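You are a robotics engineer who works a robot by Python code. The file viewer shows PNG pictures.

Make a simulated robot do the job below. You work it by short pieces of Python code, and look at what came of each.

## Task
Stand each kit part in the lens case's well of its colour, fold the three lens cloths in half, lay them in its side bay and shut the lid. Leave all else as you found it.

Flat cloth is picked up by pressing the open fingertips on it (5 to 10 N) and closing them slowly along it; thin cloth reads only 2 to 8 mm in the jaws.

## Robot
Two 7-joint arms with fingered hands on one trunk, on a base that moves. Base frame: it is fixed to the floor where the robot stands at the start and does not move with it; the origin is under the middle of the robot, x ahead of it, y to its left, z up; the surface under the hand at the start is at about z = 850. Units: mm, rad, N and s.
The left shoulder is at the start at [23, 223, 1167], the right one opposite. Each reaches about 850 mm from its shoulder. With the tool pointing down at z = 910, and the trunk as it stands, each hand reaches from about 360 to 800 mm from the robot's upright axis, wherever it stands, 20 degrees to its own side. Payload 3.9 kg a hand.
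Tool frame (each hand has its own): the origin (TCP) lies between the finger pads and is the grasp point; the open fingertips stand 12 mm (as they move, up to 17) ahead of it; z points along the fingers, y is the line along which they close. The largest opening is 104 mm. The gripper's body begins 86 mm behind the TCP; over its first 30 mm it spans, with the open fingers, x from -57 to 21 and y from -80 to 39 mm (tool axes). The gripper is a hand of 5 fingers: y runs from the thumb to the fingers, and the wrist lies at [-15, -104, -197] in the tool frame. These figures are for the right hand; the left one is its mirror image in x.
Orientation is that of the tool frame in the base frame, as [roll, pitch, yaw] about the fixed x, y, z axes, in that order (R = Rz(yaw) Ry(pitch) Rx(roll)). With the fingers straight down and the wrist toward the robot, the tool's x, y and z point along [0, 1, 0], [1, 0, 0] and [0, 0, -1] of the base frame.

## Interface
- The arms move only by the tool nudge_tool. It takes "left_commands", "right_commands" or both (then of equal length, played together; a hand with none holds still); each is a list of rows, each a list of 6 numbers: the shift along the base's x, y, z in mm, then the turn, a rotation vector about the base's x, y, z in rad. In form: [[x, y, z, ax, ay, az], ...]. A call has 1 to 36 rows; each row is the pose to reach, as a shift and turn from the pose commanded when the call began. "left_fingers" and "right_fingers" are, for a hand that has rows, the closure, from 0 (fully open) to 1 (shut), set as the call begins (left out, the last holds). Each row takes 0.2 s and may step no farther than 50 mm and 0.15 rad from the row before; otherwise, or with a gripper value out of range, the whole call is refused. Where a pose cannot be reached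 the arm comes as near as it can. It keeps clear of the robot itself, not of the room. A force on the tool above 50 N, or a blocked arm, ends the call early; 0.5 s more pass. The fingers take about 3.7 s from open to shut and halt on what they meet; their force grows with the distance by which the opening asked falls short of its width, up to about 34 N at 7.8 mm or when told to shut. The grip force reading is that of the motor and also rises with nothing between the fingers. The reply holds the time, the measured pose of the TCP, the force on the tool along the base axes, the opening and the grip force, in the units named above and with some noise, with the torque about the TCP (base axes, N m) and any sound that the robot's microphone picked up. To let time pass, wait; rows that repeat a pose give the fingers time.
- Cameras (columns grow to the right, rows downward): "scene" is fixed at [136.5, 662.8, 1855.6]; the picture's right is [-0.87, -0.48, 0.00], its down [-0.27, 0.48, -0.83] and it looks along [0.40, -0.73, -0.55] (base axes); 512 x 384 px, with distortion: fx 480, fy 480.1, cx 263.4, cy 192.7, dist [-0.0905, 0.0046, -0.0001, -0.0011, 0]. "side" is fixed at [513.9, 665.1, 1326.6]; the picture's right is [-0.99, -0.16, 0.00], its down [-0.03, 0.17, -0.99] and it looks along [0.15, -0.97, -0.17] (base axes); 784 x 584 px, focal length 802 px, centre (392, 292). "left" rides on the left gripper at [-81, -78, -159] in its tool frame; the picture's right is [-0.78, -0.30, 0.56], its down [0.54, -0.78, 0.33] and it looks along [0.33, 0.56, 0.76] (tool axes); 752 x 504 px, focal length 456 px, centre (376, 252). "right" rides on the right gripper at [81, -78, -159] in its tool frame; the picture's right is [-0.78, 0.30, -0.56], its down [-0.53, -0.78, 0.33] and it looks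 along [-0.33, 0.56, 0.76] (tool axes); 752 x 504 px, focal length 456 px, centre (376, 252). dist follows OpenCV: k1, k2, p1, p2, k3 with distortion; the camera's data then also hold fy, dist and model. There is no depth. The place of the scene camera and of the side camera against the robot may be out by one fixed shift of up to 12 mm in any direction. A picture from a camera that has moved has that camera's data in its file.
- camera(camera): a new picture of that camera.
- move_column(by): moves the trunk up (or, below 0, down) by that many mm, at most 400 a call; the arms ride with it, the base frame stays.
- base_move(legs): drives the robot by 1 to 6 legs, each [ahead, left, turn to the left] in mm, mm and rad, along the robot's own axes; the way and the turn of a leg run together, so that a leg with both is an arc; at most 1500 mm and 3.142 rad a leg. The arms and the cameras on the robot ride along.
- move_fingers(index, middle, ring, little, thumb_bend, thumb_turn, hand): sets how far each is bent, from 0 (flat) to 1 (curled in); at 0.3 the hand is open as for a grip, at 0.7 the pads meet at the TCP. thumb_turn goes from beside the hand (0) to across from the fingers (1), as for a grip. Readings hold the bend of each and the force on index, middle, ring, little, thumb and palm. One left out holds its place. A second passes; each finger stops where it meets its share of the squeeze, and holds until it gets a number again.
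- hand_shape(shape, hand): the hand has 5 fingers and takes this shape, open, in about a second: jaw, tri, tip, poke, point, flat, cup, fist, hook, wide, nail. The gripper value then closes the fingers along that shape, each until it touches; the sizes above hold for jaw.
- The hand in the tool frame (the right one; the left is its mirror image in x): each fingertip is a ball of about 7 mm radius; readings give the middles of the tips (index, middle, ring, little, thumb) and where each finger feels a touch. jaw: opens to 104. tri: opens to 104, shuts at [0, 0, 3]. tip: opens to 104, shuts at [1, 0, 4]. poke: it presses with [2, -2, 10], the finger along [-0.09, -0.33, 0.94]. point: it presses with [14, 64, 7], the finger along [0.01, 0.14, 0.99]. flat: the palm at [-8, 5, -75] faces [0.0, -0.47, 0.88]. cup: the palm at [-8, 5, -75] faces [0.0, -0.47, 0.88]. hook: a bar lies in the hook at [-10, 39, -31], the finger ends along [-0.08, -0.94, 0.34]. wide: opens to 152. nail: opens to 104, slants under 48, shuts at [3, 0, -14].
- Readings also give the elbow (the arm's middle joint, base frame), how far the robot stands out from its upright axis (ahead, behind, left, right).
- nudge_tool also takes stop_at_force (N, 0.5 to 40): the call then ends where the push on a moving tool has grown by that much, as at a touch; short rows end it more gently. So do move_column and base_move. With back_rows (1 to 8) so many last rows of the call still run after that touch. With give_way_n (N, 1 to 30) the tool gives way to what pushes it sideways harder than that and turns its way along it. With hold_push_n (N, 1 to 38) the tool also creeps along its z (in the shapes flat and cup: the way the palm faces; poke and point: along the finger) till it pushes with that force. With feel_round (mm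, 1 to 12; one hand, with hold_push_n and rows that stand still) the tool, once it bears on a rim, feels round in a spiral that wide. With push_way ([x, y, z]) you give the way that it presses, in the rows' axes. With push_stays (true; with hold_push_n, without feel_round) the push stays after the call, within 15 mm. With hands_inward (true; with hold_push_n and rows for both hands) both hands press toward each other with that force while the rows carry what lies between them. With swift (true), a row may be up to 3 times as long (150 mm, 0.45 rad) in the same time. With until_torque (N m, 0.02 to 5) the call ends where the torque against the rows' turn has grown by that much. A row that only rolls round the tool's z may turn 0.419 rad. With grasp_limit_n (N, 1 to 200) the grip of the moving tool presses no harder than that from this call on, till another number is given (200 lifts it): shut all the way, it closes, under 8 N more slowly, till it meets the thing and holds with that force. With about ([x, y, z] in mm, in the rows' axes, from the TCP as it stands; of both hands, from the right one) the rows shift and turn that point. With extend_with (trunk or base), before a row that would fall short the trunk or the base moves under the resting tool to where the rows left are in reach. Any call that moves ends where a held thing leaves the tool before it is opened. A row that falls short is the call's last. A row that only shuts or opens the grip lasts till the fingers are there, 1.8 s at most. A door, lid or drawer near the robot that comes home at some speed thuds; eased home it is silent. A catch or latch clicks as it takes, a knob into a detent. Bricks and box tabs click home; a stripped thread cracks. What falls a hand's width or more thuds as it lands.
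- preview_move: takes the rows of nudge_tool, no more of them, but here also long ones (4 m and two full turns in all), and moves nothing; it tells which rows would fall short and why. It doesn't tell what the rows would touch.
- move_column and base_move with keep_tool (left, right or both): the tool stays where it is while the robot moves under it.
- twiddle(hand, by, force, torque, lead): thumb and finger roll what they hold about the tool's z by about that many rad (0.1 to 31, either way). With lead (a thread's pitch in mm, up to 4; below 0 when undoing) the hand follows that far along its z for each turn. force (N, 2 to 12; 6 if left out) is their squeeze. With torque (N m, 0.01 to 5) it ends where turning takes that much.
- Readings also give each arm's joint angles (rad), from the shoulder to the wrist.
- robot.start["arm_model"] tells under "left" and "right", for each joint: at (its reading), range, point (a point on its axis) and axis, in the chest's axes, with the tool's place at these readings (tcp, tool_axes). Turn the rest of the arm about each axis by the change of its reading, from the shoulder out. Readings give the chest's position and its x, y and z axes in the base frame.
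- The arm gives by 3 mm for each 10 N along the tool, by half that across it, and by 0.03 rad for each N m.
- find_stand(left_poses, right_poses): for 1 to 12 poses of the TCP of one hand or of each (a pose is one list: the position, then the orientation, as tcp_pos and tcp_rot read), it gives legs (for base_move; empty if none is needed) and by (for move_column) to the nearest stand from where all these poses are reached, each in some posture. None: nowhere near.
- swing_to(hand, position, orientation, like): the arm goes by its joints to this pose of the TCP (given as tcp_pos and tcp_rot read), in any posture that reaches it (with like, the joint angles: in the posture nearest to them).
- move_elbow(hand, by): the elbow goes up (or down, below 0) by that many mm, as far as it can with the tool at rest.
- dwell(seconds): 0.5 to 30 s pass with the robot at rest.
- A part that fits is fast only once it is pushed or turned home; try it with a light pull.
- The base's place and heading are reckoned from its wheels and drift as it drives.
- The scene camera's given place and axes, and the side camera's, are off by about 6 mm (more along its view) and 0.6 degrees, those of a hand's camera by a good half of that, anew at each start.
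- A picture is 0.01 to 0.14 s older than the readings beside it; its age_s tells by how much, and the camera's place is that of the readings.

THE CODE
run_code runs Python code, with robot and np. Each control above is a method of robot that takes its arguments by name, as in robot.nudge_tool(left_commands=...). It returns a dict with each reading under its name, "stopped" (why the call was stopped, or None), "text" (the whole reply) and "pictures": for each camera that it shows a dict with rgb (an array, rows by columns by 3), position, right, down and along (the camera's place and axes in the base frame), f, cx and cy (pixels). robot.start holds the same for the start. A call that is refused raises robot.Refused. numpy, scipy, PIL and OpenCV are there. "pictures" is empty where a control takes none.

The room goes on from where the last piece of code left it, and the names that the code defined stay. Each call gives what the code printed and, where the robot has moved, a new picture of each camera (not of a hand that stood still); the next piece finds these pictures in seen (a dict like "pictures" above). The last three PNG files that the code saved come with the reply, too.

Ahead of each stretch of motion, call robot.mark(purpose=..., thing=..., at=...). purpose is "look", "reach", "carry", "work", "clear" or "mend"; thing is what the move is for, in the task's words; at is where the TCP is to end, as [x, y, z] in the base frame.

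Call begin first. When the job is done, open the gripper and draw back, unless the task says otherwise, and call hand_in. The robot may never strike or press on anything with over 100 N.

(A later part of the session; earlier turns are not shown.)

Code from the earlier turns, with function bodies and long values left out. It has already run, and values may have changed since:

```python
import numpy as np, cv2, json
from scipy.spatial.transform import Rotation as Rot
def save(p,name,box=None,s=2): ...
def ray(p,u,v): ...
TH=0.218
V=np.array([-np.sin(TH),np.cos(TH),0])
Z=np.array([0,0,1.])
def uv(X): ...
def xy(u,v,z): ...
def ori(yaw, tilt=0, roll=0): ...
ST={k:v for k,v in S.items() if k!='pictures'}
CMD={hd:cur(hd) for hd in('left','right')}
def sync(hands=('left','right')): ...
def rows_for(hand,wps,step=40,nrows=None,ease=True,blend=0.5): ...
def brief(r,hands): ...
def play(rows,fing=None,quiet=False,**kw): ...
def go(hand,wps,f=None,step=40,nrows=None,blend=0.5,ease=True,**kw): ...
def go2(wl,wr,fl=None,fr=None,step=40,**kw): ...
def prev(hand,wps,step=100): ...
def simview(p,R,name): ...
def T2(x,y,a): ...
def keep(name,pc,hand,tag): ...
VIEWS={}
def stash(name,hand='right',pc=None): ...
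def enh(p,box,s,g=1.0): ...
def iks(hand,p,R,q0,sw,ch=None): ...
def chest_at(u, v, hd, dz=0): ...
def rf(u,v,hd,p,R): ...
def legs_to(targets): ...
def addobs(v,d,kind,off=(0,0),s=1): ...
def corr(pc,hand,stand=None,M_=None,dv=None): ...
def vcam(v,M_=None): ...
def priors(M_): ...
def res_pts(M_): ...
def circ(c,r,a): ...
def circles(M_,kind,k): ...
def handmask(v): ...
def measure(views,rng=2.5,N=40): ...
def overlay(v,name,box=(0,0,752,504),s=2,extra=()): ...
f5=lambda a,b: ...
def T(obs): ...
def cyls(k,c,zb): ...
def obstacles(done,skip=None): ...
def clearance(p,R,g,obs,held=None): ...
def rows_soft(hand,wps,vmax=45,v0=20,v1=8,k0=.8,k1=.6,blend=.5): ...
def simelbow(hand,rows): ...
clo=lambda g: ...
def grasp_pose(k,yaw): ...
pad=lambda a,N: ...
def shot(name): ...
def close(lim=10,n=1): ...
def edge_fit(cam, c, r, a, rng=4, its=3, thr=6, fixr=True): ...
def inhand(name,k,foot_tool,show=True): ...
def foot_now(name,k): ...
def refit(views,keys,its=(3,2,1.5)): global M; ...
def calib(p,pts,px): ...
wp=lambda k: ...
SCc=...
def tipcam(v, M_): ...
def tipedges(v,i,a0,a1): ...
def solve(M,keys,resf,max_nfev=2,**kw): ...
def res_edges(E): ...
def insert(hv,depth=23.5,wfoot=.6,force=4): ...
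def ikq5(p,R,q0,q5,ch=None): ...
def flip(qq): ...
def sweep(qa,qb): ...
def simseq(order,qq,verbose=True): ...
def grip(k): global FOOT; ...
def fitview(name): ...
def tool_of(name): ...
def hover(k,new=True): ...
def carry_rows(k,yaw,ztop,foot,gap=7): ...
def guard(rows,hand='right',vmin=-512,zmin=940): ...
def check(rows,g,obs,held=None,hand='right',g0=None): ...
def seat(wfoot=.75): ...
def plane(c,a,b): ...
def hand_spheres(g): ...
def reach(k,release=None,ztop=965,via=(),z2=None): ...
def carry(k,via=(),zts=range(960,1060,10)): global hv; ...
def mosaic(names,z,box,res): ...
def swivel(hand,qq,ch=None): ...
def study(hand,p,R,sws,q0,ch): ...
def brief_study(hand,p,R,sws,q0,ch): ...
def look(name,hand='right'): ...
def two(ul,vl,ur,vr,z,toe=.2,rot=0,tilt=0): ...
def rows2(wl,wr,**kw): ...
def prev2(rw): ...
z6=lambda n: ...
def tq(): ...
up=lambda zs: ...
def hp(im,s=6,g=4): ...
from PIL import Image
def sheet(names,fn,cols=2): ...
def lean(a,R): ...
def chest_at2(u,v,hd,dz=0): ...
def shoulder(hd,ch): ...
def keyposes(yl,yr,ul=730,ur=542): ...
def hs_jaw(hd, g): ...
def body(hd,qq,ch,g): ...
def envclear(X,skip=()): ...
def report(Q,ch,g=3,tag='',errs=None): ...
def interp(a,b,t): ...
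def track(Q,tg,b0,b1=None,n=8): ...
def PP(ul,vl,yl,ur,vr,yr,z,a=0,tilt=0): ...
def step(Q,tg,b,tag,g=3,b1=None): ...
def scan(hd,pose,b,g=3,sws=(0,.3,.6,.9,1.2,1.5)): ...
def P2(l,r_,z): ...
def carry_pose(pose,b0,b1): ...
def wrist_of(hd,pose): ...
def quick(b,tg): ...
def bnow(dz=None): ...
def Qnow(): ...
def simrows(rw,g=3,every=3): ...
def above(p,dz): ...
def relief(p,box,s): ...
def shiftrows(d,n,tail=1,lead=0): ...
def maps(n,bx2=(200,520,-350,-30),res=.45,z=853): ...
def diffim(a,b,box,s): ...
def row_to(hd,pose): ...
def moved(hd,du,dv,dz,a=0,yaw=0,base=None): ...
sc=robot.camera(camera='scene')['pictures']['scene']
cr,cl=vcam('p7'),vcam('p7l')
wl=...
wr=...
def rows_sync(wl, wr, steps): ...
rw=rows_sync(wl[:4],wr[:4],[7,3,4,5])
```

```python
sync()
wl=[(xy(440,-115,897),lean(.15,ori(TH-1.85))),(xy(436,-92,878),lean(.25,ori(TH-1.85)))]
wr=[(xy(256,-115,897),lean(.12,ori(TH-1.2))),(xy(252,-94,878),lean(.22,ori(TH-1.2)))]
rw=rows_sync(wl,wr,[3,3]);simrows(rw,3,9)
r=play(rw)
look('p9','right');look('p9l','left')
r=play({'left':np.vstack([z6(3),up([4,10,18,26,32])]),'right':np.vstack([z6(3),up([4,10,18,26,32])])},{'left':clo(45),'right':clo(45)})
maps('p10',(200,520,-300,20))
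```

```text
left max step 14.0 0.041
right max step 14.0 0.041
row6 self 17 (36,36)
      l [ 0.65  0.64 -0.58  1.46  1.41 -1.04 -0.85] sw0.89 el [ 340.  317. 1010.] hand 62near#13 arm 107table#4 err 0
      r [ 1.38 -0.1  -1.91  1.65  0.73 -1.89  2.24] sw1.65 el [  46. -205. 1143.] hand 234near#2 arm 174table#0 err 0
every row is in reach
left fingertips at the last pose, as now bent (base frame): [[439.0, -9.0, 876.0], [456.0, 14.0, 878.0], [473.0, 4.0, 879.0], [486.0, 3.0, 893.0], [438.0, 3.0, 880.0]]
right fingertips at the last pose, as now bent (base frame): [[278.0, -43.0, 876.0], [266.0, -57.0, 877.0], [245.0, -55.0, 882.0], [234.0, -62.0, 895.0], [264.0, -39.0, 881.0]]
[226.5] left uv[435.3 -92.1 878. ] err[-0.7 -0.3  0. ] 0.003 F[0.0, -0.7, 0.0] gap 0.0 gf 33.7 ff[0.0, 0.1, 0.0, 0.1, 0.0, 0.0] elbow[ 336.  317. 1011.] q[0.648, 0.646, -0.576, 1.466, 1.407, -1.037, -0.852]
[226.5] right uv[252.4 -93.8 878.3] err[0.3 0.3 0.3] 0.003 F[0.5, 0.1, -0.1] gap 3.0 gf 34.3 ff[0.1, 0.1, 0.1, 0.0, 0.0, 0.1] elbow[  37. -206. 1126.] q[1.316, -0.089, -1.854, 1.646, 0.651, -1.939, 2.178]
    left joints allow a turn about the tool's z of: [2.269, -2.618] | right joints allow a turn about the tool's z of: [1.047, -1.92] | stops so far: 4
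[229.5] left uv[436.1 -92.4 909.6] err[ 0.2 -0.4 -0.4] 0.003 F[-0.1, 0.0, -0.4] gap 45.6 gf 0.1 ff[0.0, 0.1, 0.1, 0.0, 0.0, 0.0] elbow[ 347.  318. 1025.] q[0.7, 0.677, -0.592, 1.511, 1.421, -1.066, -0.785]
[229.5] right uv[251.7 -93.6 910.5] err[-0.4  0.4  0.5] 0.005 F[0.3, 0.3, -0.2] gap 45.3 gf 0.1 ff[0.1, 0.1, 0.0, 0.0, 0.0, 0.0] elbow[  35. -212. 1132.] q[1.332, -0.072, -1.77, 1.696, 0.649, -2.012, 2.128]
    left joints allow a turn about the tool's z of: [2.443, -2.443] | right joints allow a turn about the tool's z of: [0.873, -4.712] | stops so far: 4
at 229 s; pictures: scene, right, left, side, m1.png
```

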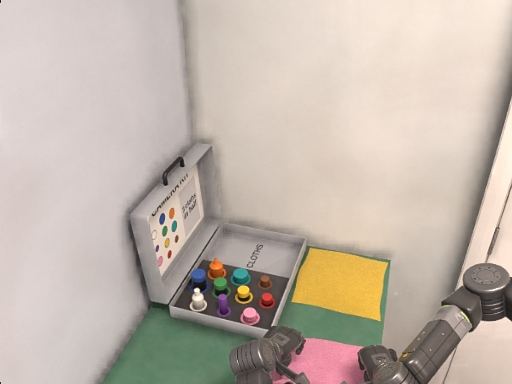

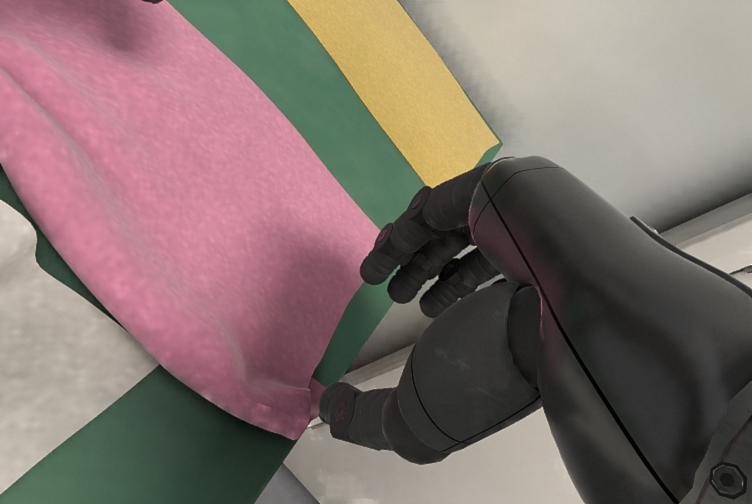

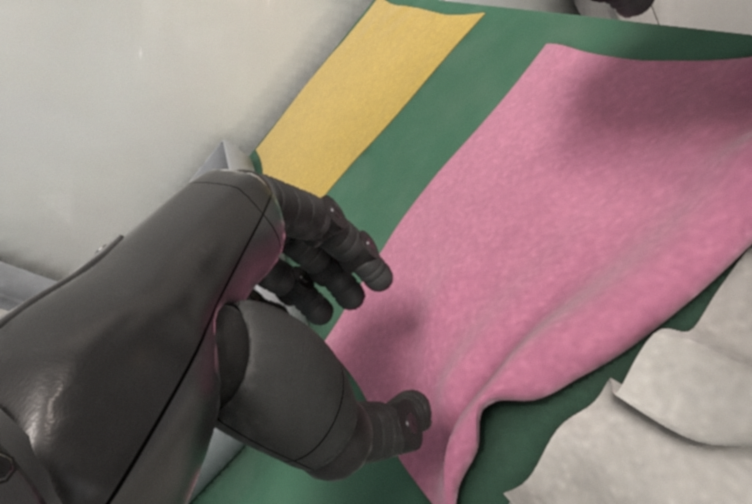

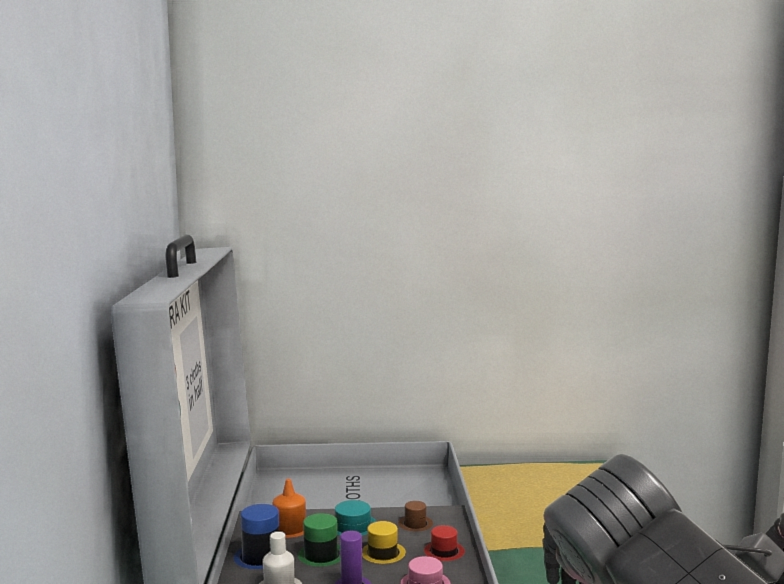

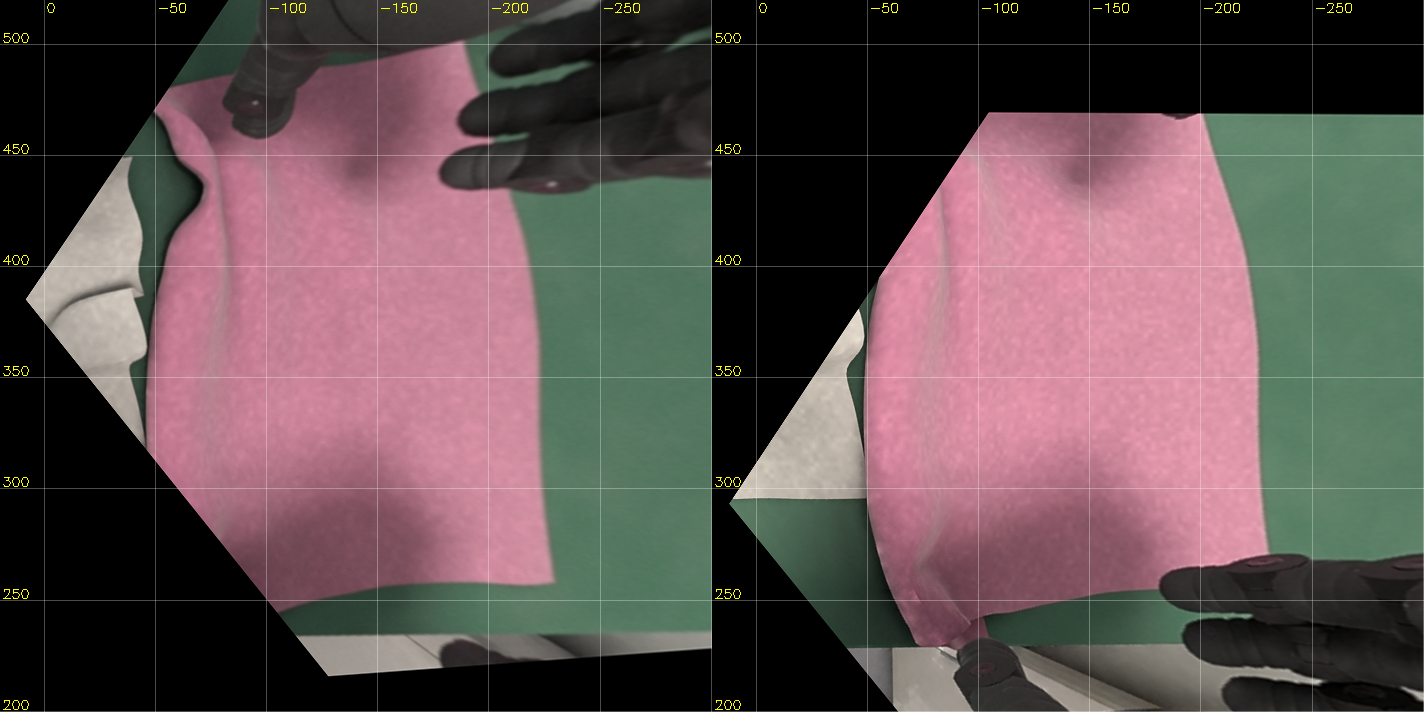

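```python
Image.fromarray(np.hstack([enh(VIEWS['p9l']['pic'],(0,0,752,504),1),enh(VIEWS['p9']['pic'],(0,0,752,504),1)])).save('a.png')
Image.fromarray(enh(VIEWS['p10l']['pic'],(330,200,752,504),3)).save('b.png')
Image.fromarray(np.hstack([relief(VIEWS['p10l']['pic'],(300,0,752,504),1.6),relief(VIEWS['p10']['pic'],(0,0,452,504),1.6)])).save('c.png')
```

```text
at 229 s; pictures: a.png, b.png, c.png
```

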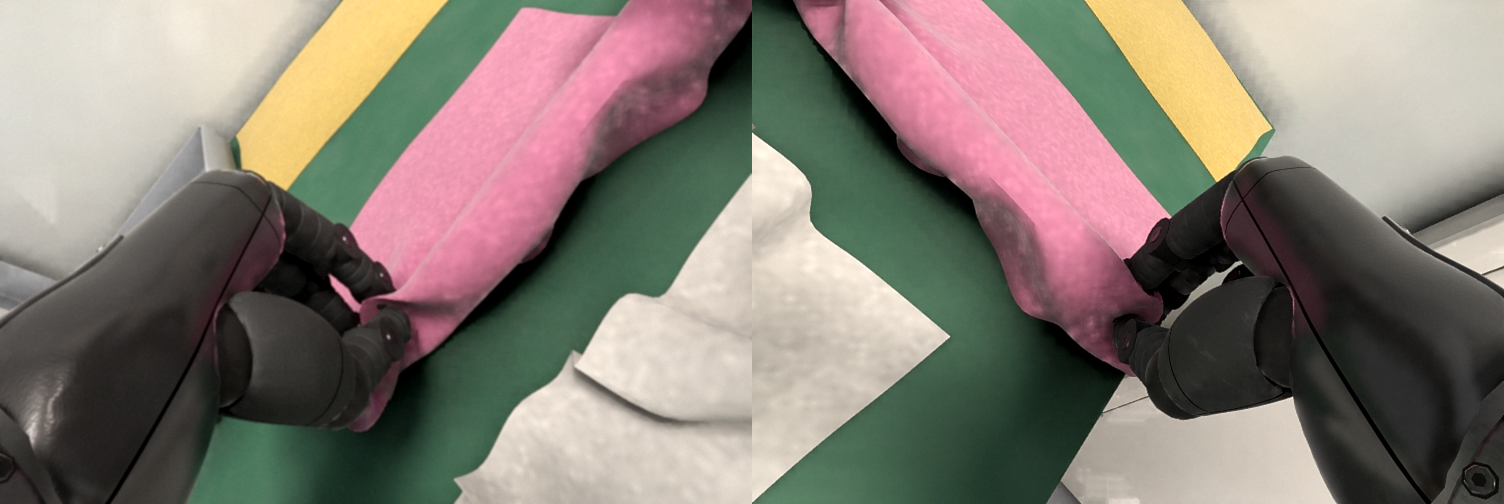

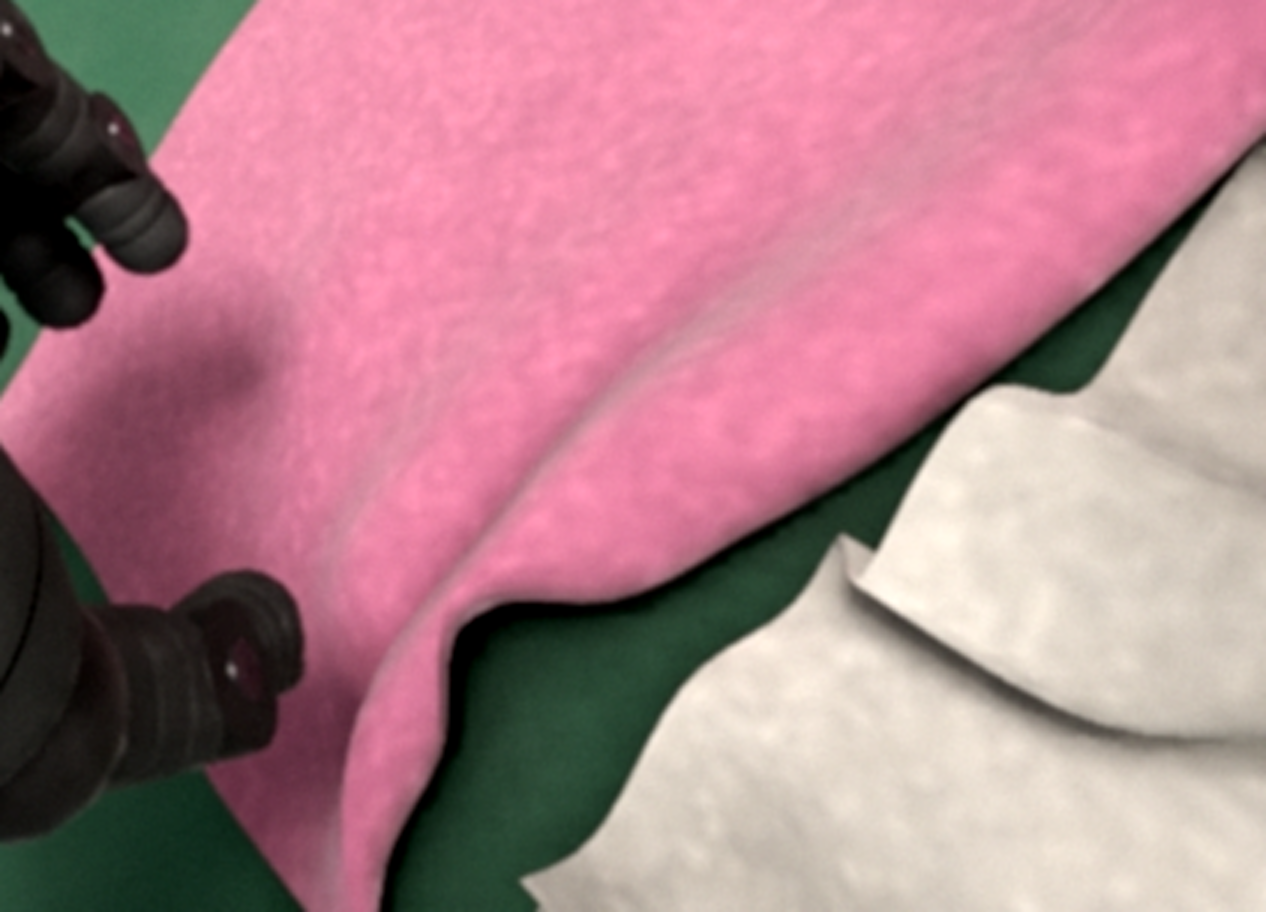

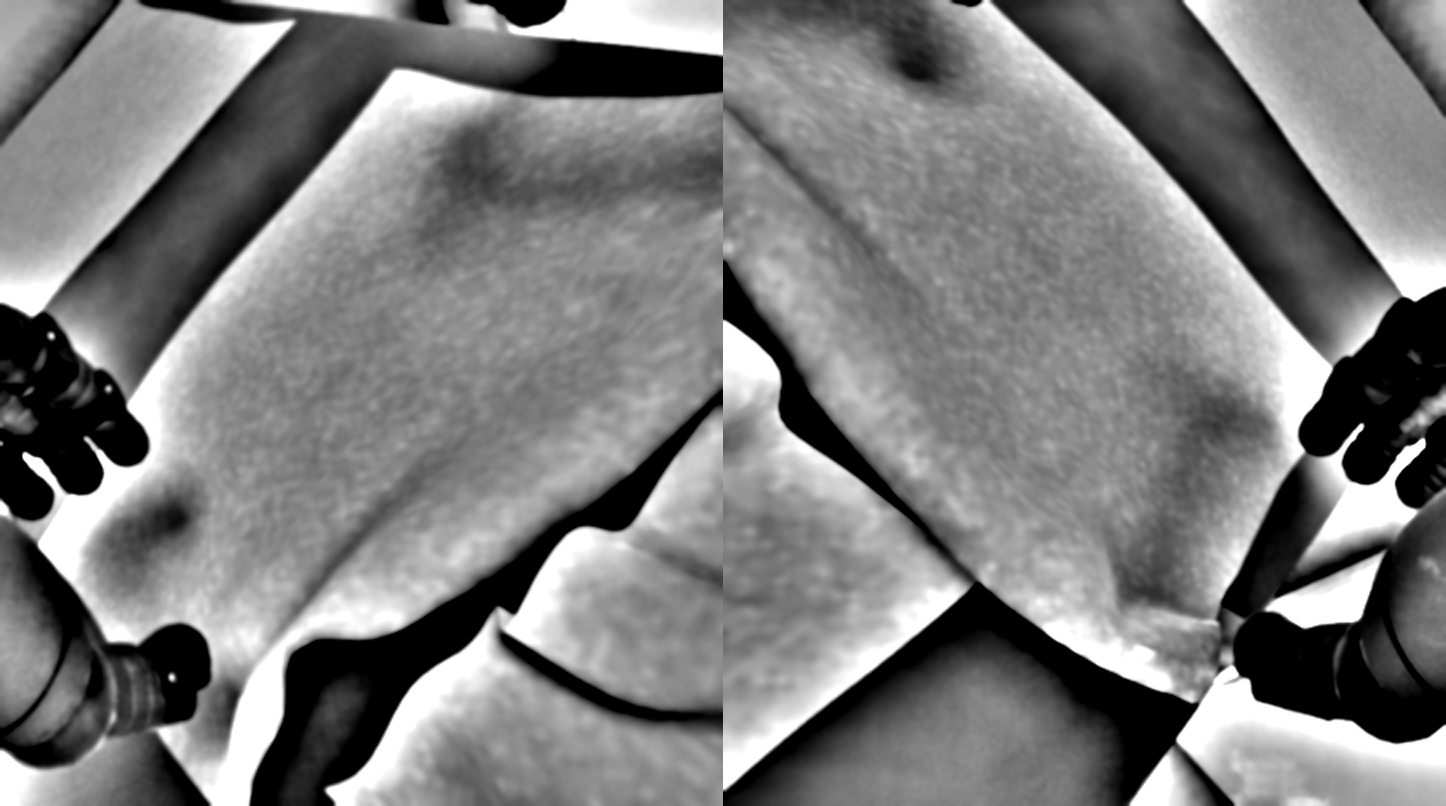

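```python
for n in ['w1','w2','w3','w4','w5','w6']:
    st=VIEWS[n]['st'];print(n,st['clock'],uv(VIEWS[n]['pose'][0]).round(),st['right_finger_gap'],st['left_finger_gap'],uv(st['left_tcp_pos']).round())
sheet(['w3l','w3','w4l','w4','w5l','w5'],'s1.png')
```

```text
w1 166.1 [359. -17. 869.] 60.9 59.1 [359. 185. 870.]
w2 170.4 [359. -15. 862.] 7.5 8.1 [359. 185. 861.]
w3 173.3 [359. -16. 888.] 2.7 0.0 [359. 186. 888.]
w4 178.2 [370. -18. 861.] 97.8 99.9 [360. 181. 861.]
w5 180.4 [372. -16. 861.] 21.9 49.5 [363. 180. 862.]
w6 185.1 [372. -16. 861.] 95.4 95.7 [362. 180. 861.]
at 229 s; pictures: s1.png
```

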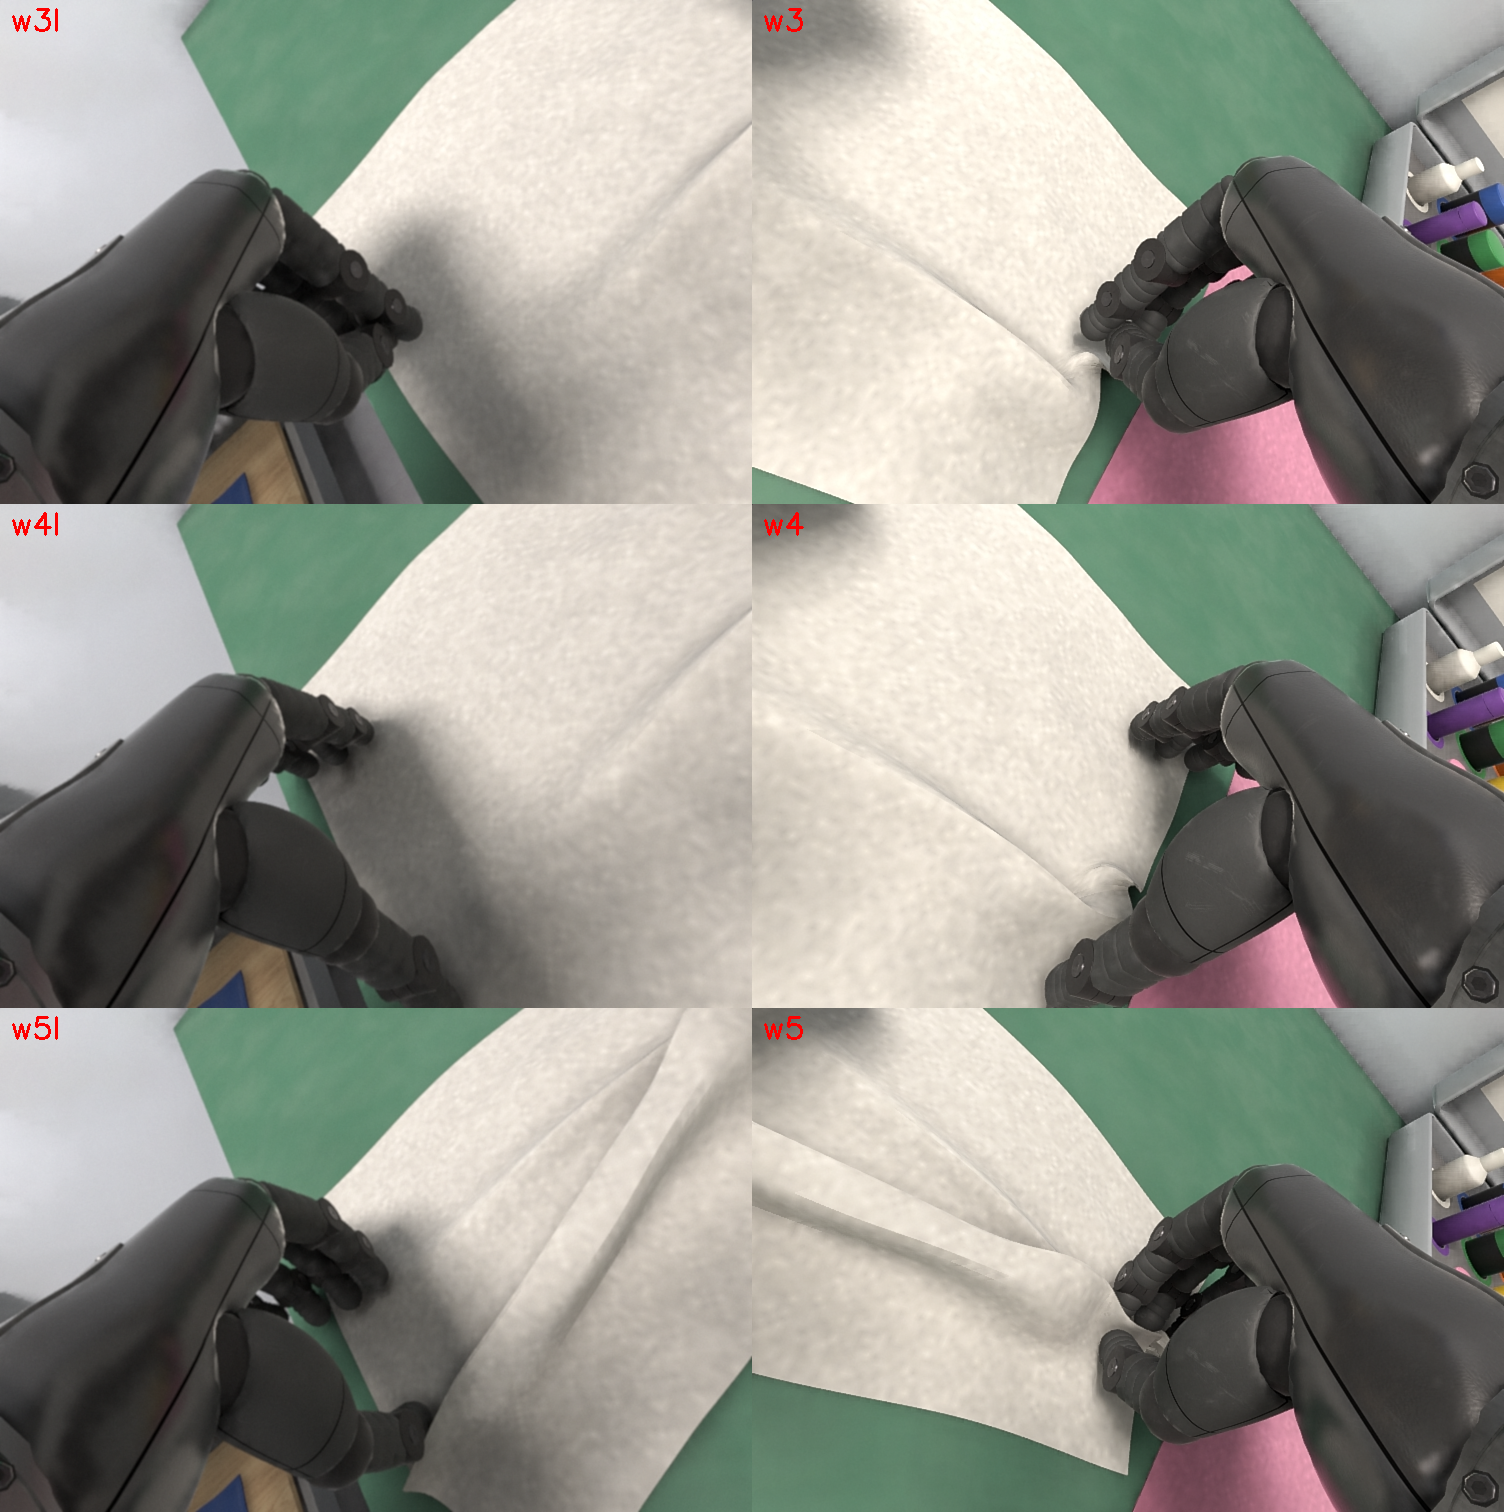

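```python
sync()
def at_thumb(u,v,yaw,gap,z=868,tilt=.008):
    h_=gap/2+7.5;return xy(u+h_*np.cos(yaw),v+h_*np.sin(yaw),z),ori(TH+yaw,tilt)
tl=at_thumb(461,-69,-1.75,80);tr=at_thumb(259,-95,-1.12,80)
print(uv(tl[0]).round(),uv(tr[0]).round())
off=lambda p,dv,dz:(p[0]+V*dv+Z*dz,p[1])
rw=rows_sync([off(tl,-8,38),off(tl,-8,10),tl],[off(tr,-5,38),off(tr,-5,10),tr],[5,3,2]);simrows(rw,80,9)
robot.mark(purpose='reach',thing='pink lens cloth (middle line)',at=tl[0].tolist())
r=play(rw,{'left':clo(80),'right':clo(80)})
if not r['stopped']:
    robot.mark(purpose='work',thing='pink lens cloth (pinch its middle line)',at=tl[0].tolist())
    r=play({'left':z6(6),'right':z6(6)},hold_push_n=8);tq()
maps('p11',(200,520,-300,20))
```

```text
[ 453. -116.  868.] [ 280. -138.  868.]
left max step 12.0 0.078
right max step 17.0 0.068
row1 self 15 (36,36)
      l [ 0.72  0.66 -0.61  1.49  1.4  -1.08 -0.76] sw0.90 el [ 352.  312. 1026.] hand 55near#12 arm 119table#4 err 0
      r [ 1.34 -0.05 -1.76  1.7   0.65 -1.98  2.11] sw1.51 el [  33. -217. 1134.] hand 218near#1 arm 200table#0 err 0
row10 self 5 (36,36)
      l [ 0.86  0.54 -0.74  1.27  1.23 -1.16 -0.63] sw0.91 el [ 356.  258. 1035.] hand 10near#12 arm 112table#4 err 0
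      r [ 1.29  0.1  -1.72  1.61  0.66 -1.65  1.95] sw1.49 el [  -0. -249. 1120.] hand 183near#2 arm 176cab#4 err 0
every row is in reach
left fingertips at the last pose, as now bent (base frame): [[462.0, -45.0, 865.0], [479.0, -45.0, 865.0], [495.0, -44.0, 869.0], [511.0, -45.0, 881.0], [465.0, 15.0, 865.0]]
right fingertips at the last pose, as now bent (base frame): [[327.0, -94.0, 864.0], [313.0, -104.0, 864.0], [300.0, -115.0, 868.0], [290.0, -125.0, 881.0], [285.0, -49.0, 865.0]]
[231.8] left uv[ 452.5 -115.8  867.9] err[-0.1 -0.1 -0.1] 0.005 F[-0.3, 0.0, -0.1] gap 78.0 gf 0.1 ff[0.0, 0.0, 0.0, 0.1, 0.1, 0.0] elbow[ 353.  259. 1036.] q[0.852, 0.541, -0.737, 1.279, 1.236, -1.162, -0.632]
[231.8] right uv[ 280.3 -138.1  868. ] err[ 0.6 -0.2  0. ] 0.002 F[0.4, 0.4, -0.2] gap 79.2 gf 0.0 ff[0.0, 0.0, 0.1, 0.1, 0.1, 0.0] elbow[  -4. -250. 1114.] q[1.271, 0.098, -1.696, 1.606, 0.635, -1.663, 1.934]
    left joints allow a turn about the tool's z of: [1.047, -2.618] | right joints allow a turn about the tool's z of: [1.745, -1.396] | stops so far: 4
[233.6] left uv[ 452.3 -116.4  861.9] err[-0.1 -0.7 -6.1] 0.007 F[-0.9, 0.8, 8.5] gap 78.3 gf 0.0 ff[0.0, 0.0, 0.1, 0.0, 0.1, 0.0] elbow[ 352.  256. 1034.] q[0.848, 0.531, -0.74, 1.258, 1.23, -1.152, -0.646]
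[233.6] right uv[ 280.1 -137.5  861.9] err[ 0.3  0.3 -6.1] 0.007 F[0.5, 0.3, 7.9] gap 79.2 gf 0.0 ff[0.0, 0.1, 0.0, 0.0, 0.0, 0.1] elbow[  -5. -248. 1110.] q[1.257, 0.094, -1.698, 1.59, 0.627, -1.649, 1.93]
    left_mean force: [-0.73, 0.14, 5.42] | right_mean force: [0.45, 0.14, 5.49] | left joints allow a turn about the tool's z of: [0.873, -3.142] | right joints allow a turn about the tool's z of: [1.745, -1.396] | stops so far: 4
left torque in tool [ 0.3   0.09 -0.02] F [-0.8 -0.8 -8.5]
right torque in tool [-0.01 -0.13  0.08] F [ 0.6  0.1 -7.9]
at 234 s; pictures: scene, right, left, side, m1.png
```

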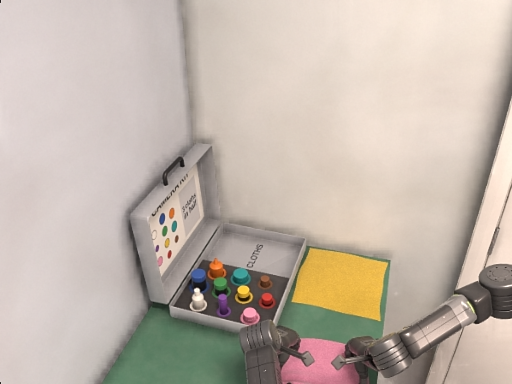

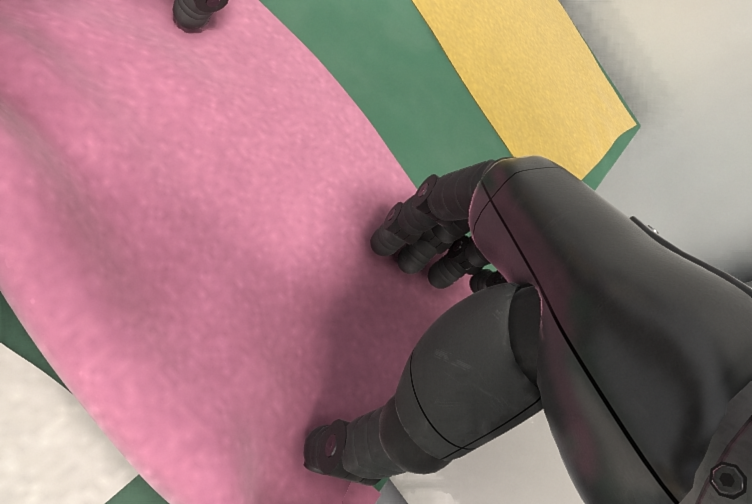

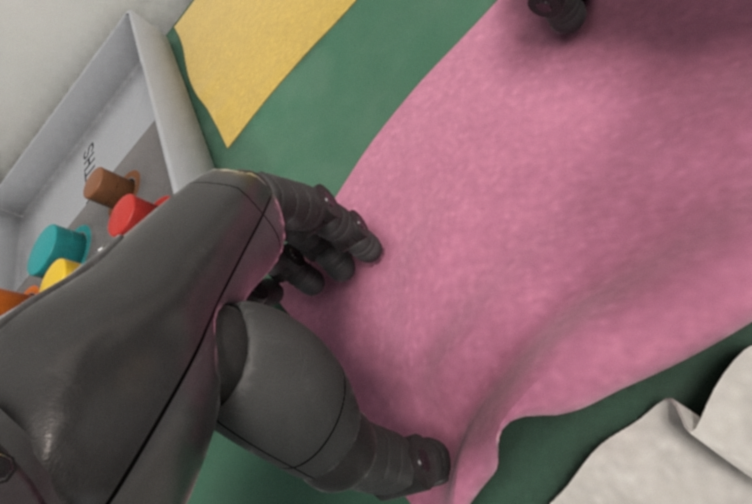

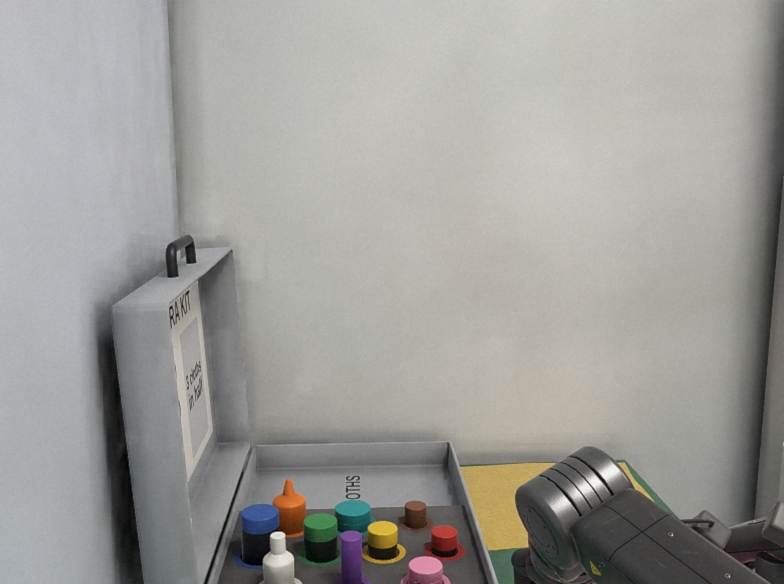

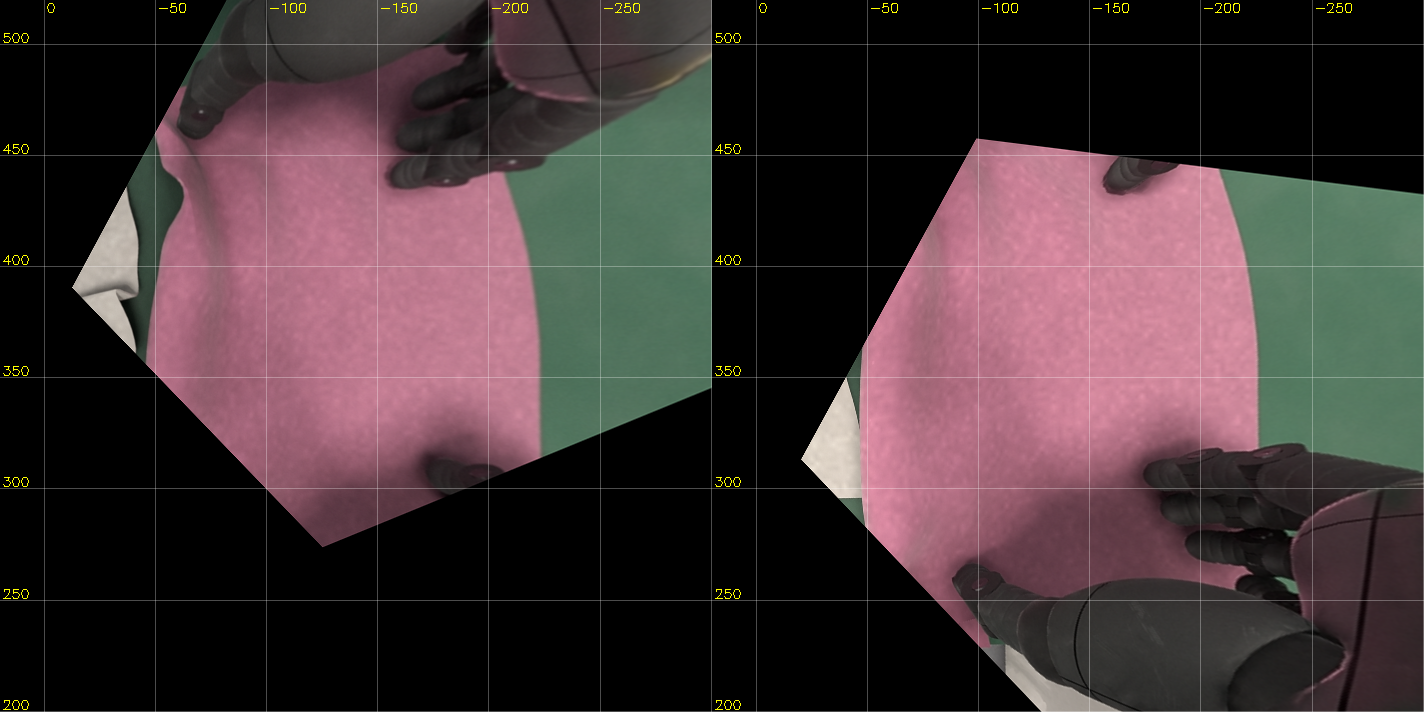

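```python
def tiltrows(hd,d,n):
    ax=-CMD[hd][1][:,0]*d   # +d: more tilt (thumb down)
    R1=Rot.from_rotvec(ax).as_matrix()@CMD[hd][1];assert np.sign((R1-CMD[hd][1])[2,1])==np.sign(d) or d==0
    return np.tile(np.r_[0,0,0,ax],(n,1))
try: rl=tiltrows('left',-.014,10)
except AssertionError: rl=np.tile(np.r_[0,0,0,CMD['left'][1][:,0]*-.014],(10,1));print('flipped')
print((Rot.from_rotvec(rl[0,3:]).as_matrix()@CMD['left'][1])[2,1],CMD['left'][1][2,1])
r=play({'left':rl,'right':z6(10)},{'left':clo(32),'right':clo(32)},hold_push_n=8);tq()
print(ST['left_fingertips'],ST['right_fingertips'])
maps('p12',(200,520,-300,20))
def zoom(n): Image.fromarray(np.hstack([enh(VIEWS[n+'l']['pic'],(250,220,500,430),3),enh(VIEWS[n]['pic'],(250,220,500,430),3)])).save('z.png')
zoom('p12')
```

```text
-0.005407187580188355 0.008592337335725722
[235.6] left uv[ 450.9 -119.7  862.7] err[-0.7 -3.5  0.8] 0.013 F[-0.7, -0.2, 2.3] gap 19.8 gf 21.1 ff[0.0, 0.0, 0.0, 0.0, 0.0, 0.0] elbow[ 351.  253. 1035.] q[0.855, 0.524, -0.742, 1.253, 1.229, -1.157, -0.644]
[235.6] right uv[ 280.4 -137.9  862.1] err[ 0.4 -0.3  0.2] 0.007 F[-1.3, 1.1, 6.9] gap 29.1 gf 0.0 ff[0.1, 0.0, 0.1, 0.1, 0.0, 0.0] elbow[  -5. -248. 1110.] q[1.258, 0.094, -1.702, 1.592, 0.621, -1.651, 1.93]
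    left_mean force: [-0.27, -2.24, 7.0] | right_mean force: [0.39, 0.6, 6.57] | left joints allow a turn about the tool's z of: [0.873, -2.967] | right joints allow a turn about the tool's z of: [1.745, -1.396] | stops so far: 4 | stopped in row 8 (right hand): the held thing left the tool; the commanded pose is now the measured one
left torque in tool [-0.08  0.02 -0.02] F [-0.7  0.2 -2.3]
right torque in tool [-0.05 -0.09  0.04] F [-0.3 -1.6 -6.9]
[[-5.4, 11.2, 3.0], [11.4, 22.6, 4.2], [27.8, 16.2, -0.8], [43.2, 18.5, -11.9], [-1.8, -1.7, -2.3]] [[6.3, 22.1, 3.9], [-11.3, 21.0, 4.8], [-28.0, 23.6, -0.9], [-42.1, 25.2, -12.1], [-0.3, -21.0, 2.6]]
at 236 s; pictures: scene, right, left, side, m1.png, z.png
```

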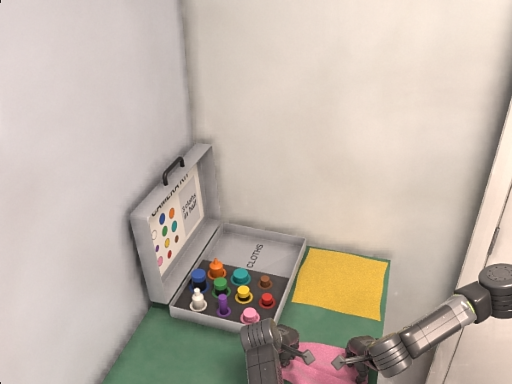

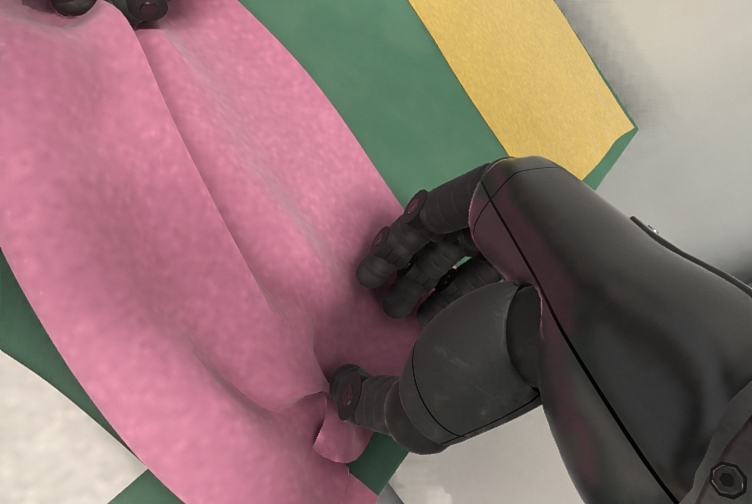

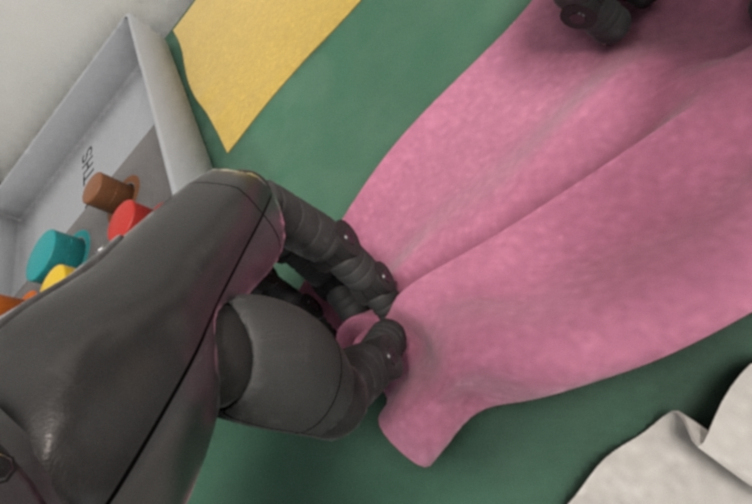

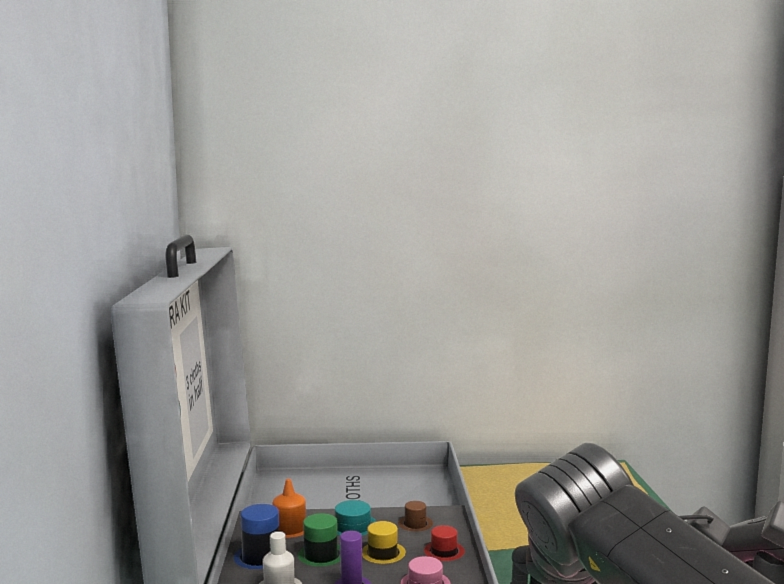

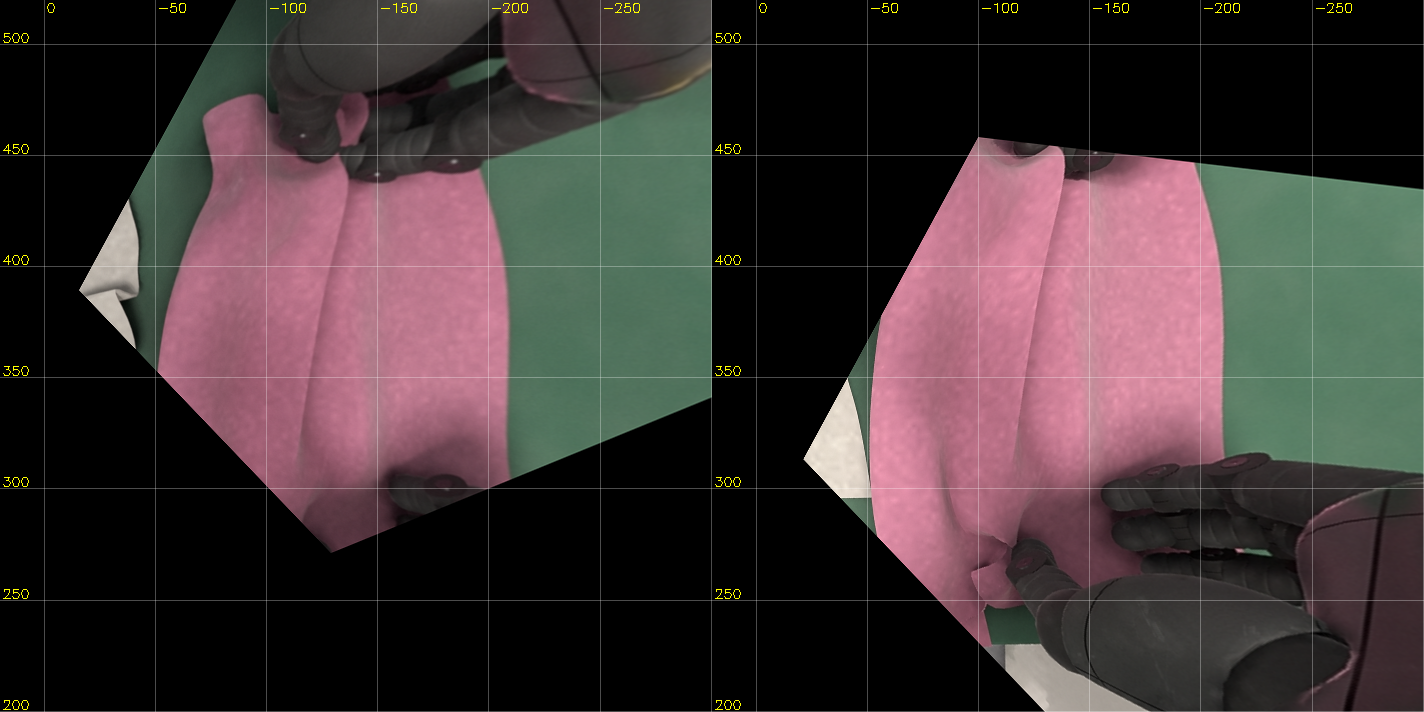

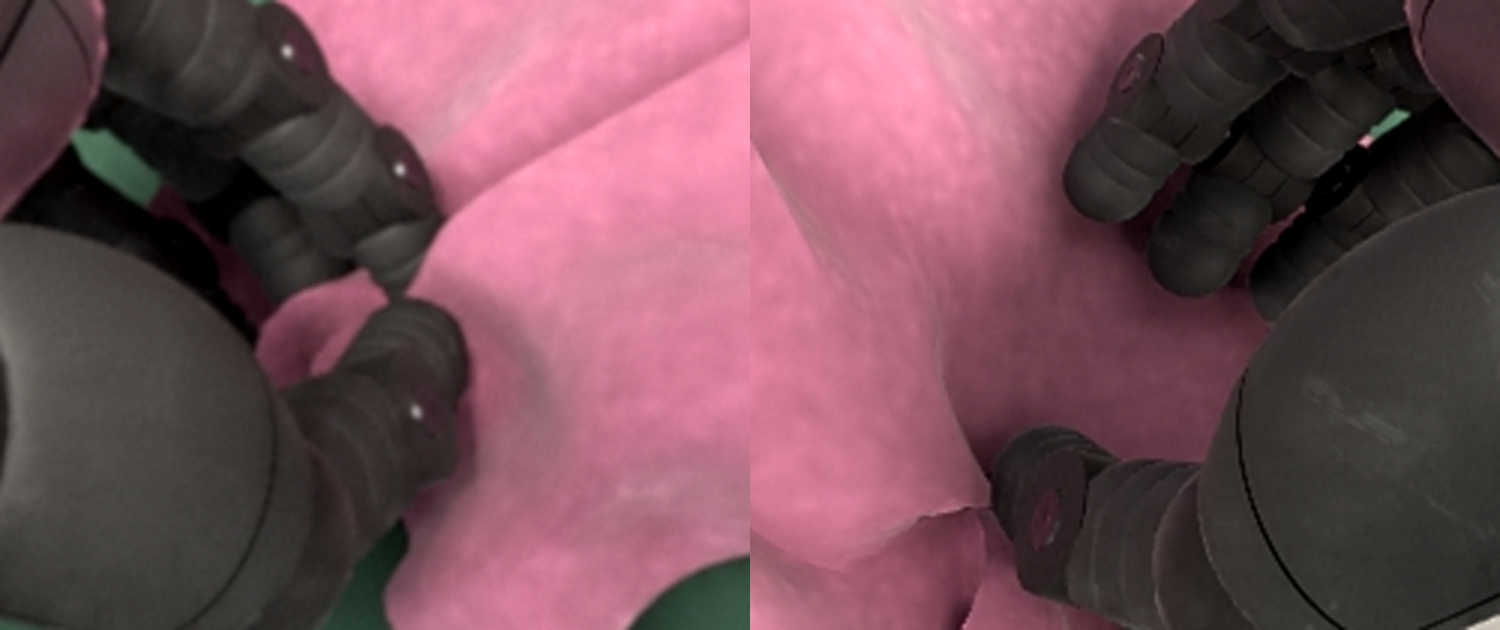

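```python
sync()
tr=at_thumb(264,-90,-1.12,52,z=866,tilt=.006);print(uv(tr[0]).round())
p0=CMD['right'][0]
e=row_to('right',tr)
rr=np.array([[0,0,8,0,0,0],[0,0,18,0,0,0],np.r_[e[:2]*.5,24,e[3:]*.5],np.r_[e[:2],22,e[3:]],np.r_[e[:2],13,e[3:]],e])
robot.mark(purpose='mend',thing='pink lens cloth (right thumb behind the ridge)',at=tr[0].tolist())
r=play({'right':rr},{'right':clo(52)})
robot.mark(purpose='work',thing='pink lens cloth (pinch its middle line)',at=tr[0].tolist())
r=play({'left':z6(4),'right':z6(4)},hold_push_n=7);tq()
maps('p13',(200,520,-300,20));zoom('p13')
```

```text
[ 279. -120.  866.]
[237.7] right uv[ 278.3 -121.1  863.7] err[-0.1 -0.9 -2.3] 0.002 F[0.2, 0.6, 2.0] gap 52.2 gf 0.1 ff[0.0, 0.0, 0.0, 0.1, 0.0, 0.0] elbow[  -0. -241. 1105.] q[1.241, 0.066, -1.688, 1.606, 0.616, -1.693, 1.946]
    right joints allow a turn about the tool's z of: [1.571, -1.571] | stops so far: 4
[238.7] left uv[ 451.4 -119.8  862.6] err[ 0.5  0.  -0.1] 0.005 F[-0.4, -0.9, 7.1] gap 12.6 gf 1.2 ff[0.0, 0.0, 0.1, 0.0, 0.0, 0.2] elbow[ 351.  254. 1035.] q[0.853, 0.524, -0.74, 1.253, 1.229, -1.154, -0.646]
[238.7] right uv[ 278.7 -120.8  863.2] err[ 0.2 -0.6 -2.8] 0.005 F[0.0, 0.3, 6.2] gap 52.2 gf 0.0 ff[0.0, 0.0, 0.0, 0.0, 0.1, 0.0] elbow[   0. -240. 1104.] q[1.239, 0.066, -1.686, 1.599, 0.616, -1.689, 1.943]
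    left_mean force: [-0.23, -0.9, 5.73] | right_mean force: [0.05, 0.5, 5.04] | left joints allow a turn about the tool's z of: [0.873, -2.793] | right joints allow a turn about the tool's z of: [1.571, -1.571] | stops so far: 4
left torque in tool [-0.07  0.01 -0.05] F [-0.4  1.  -7.1]
right torque in tool [ 0.21 -0.07  0.03] F [ 0.2 -0.2 -6.2]
at 239 s; pictures: scene, right, left, side, m1.png, z.png
```

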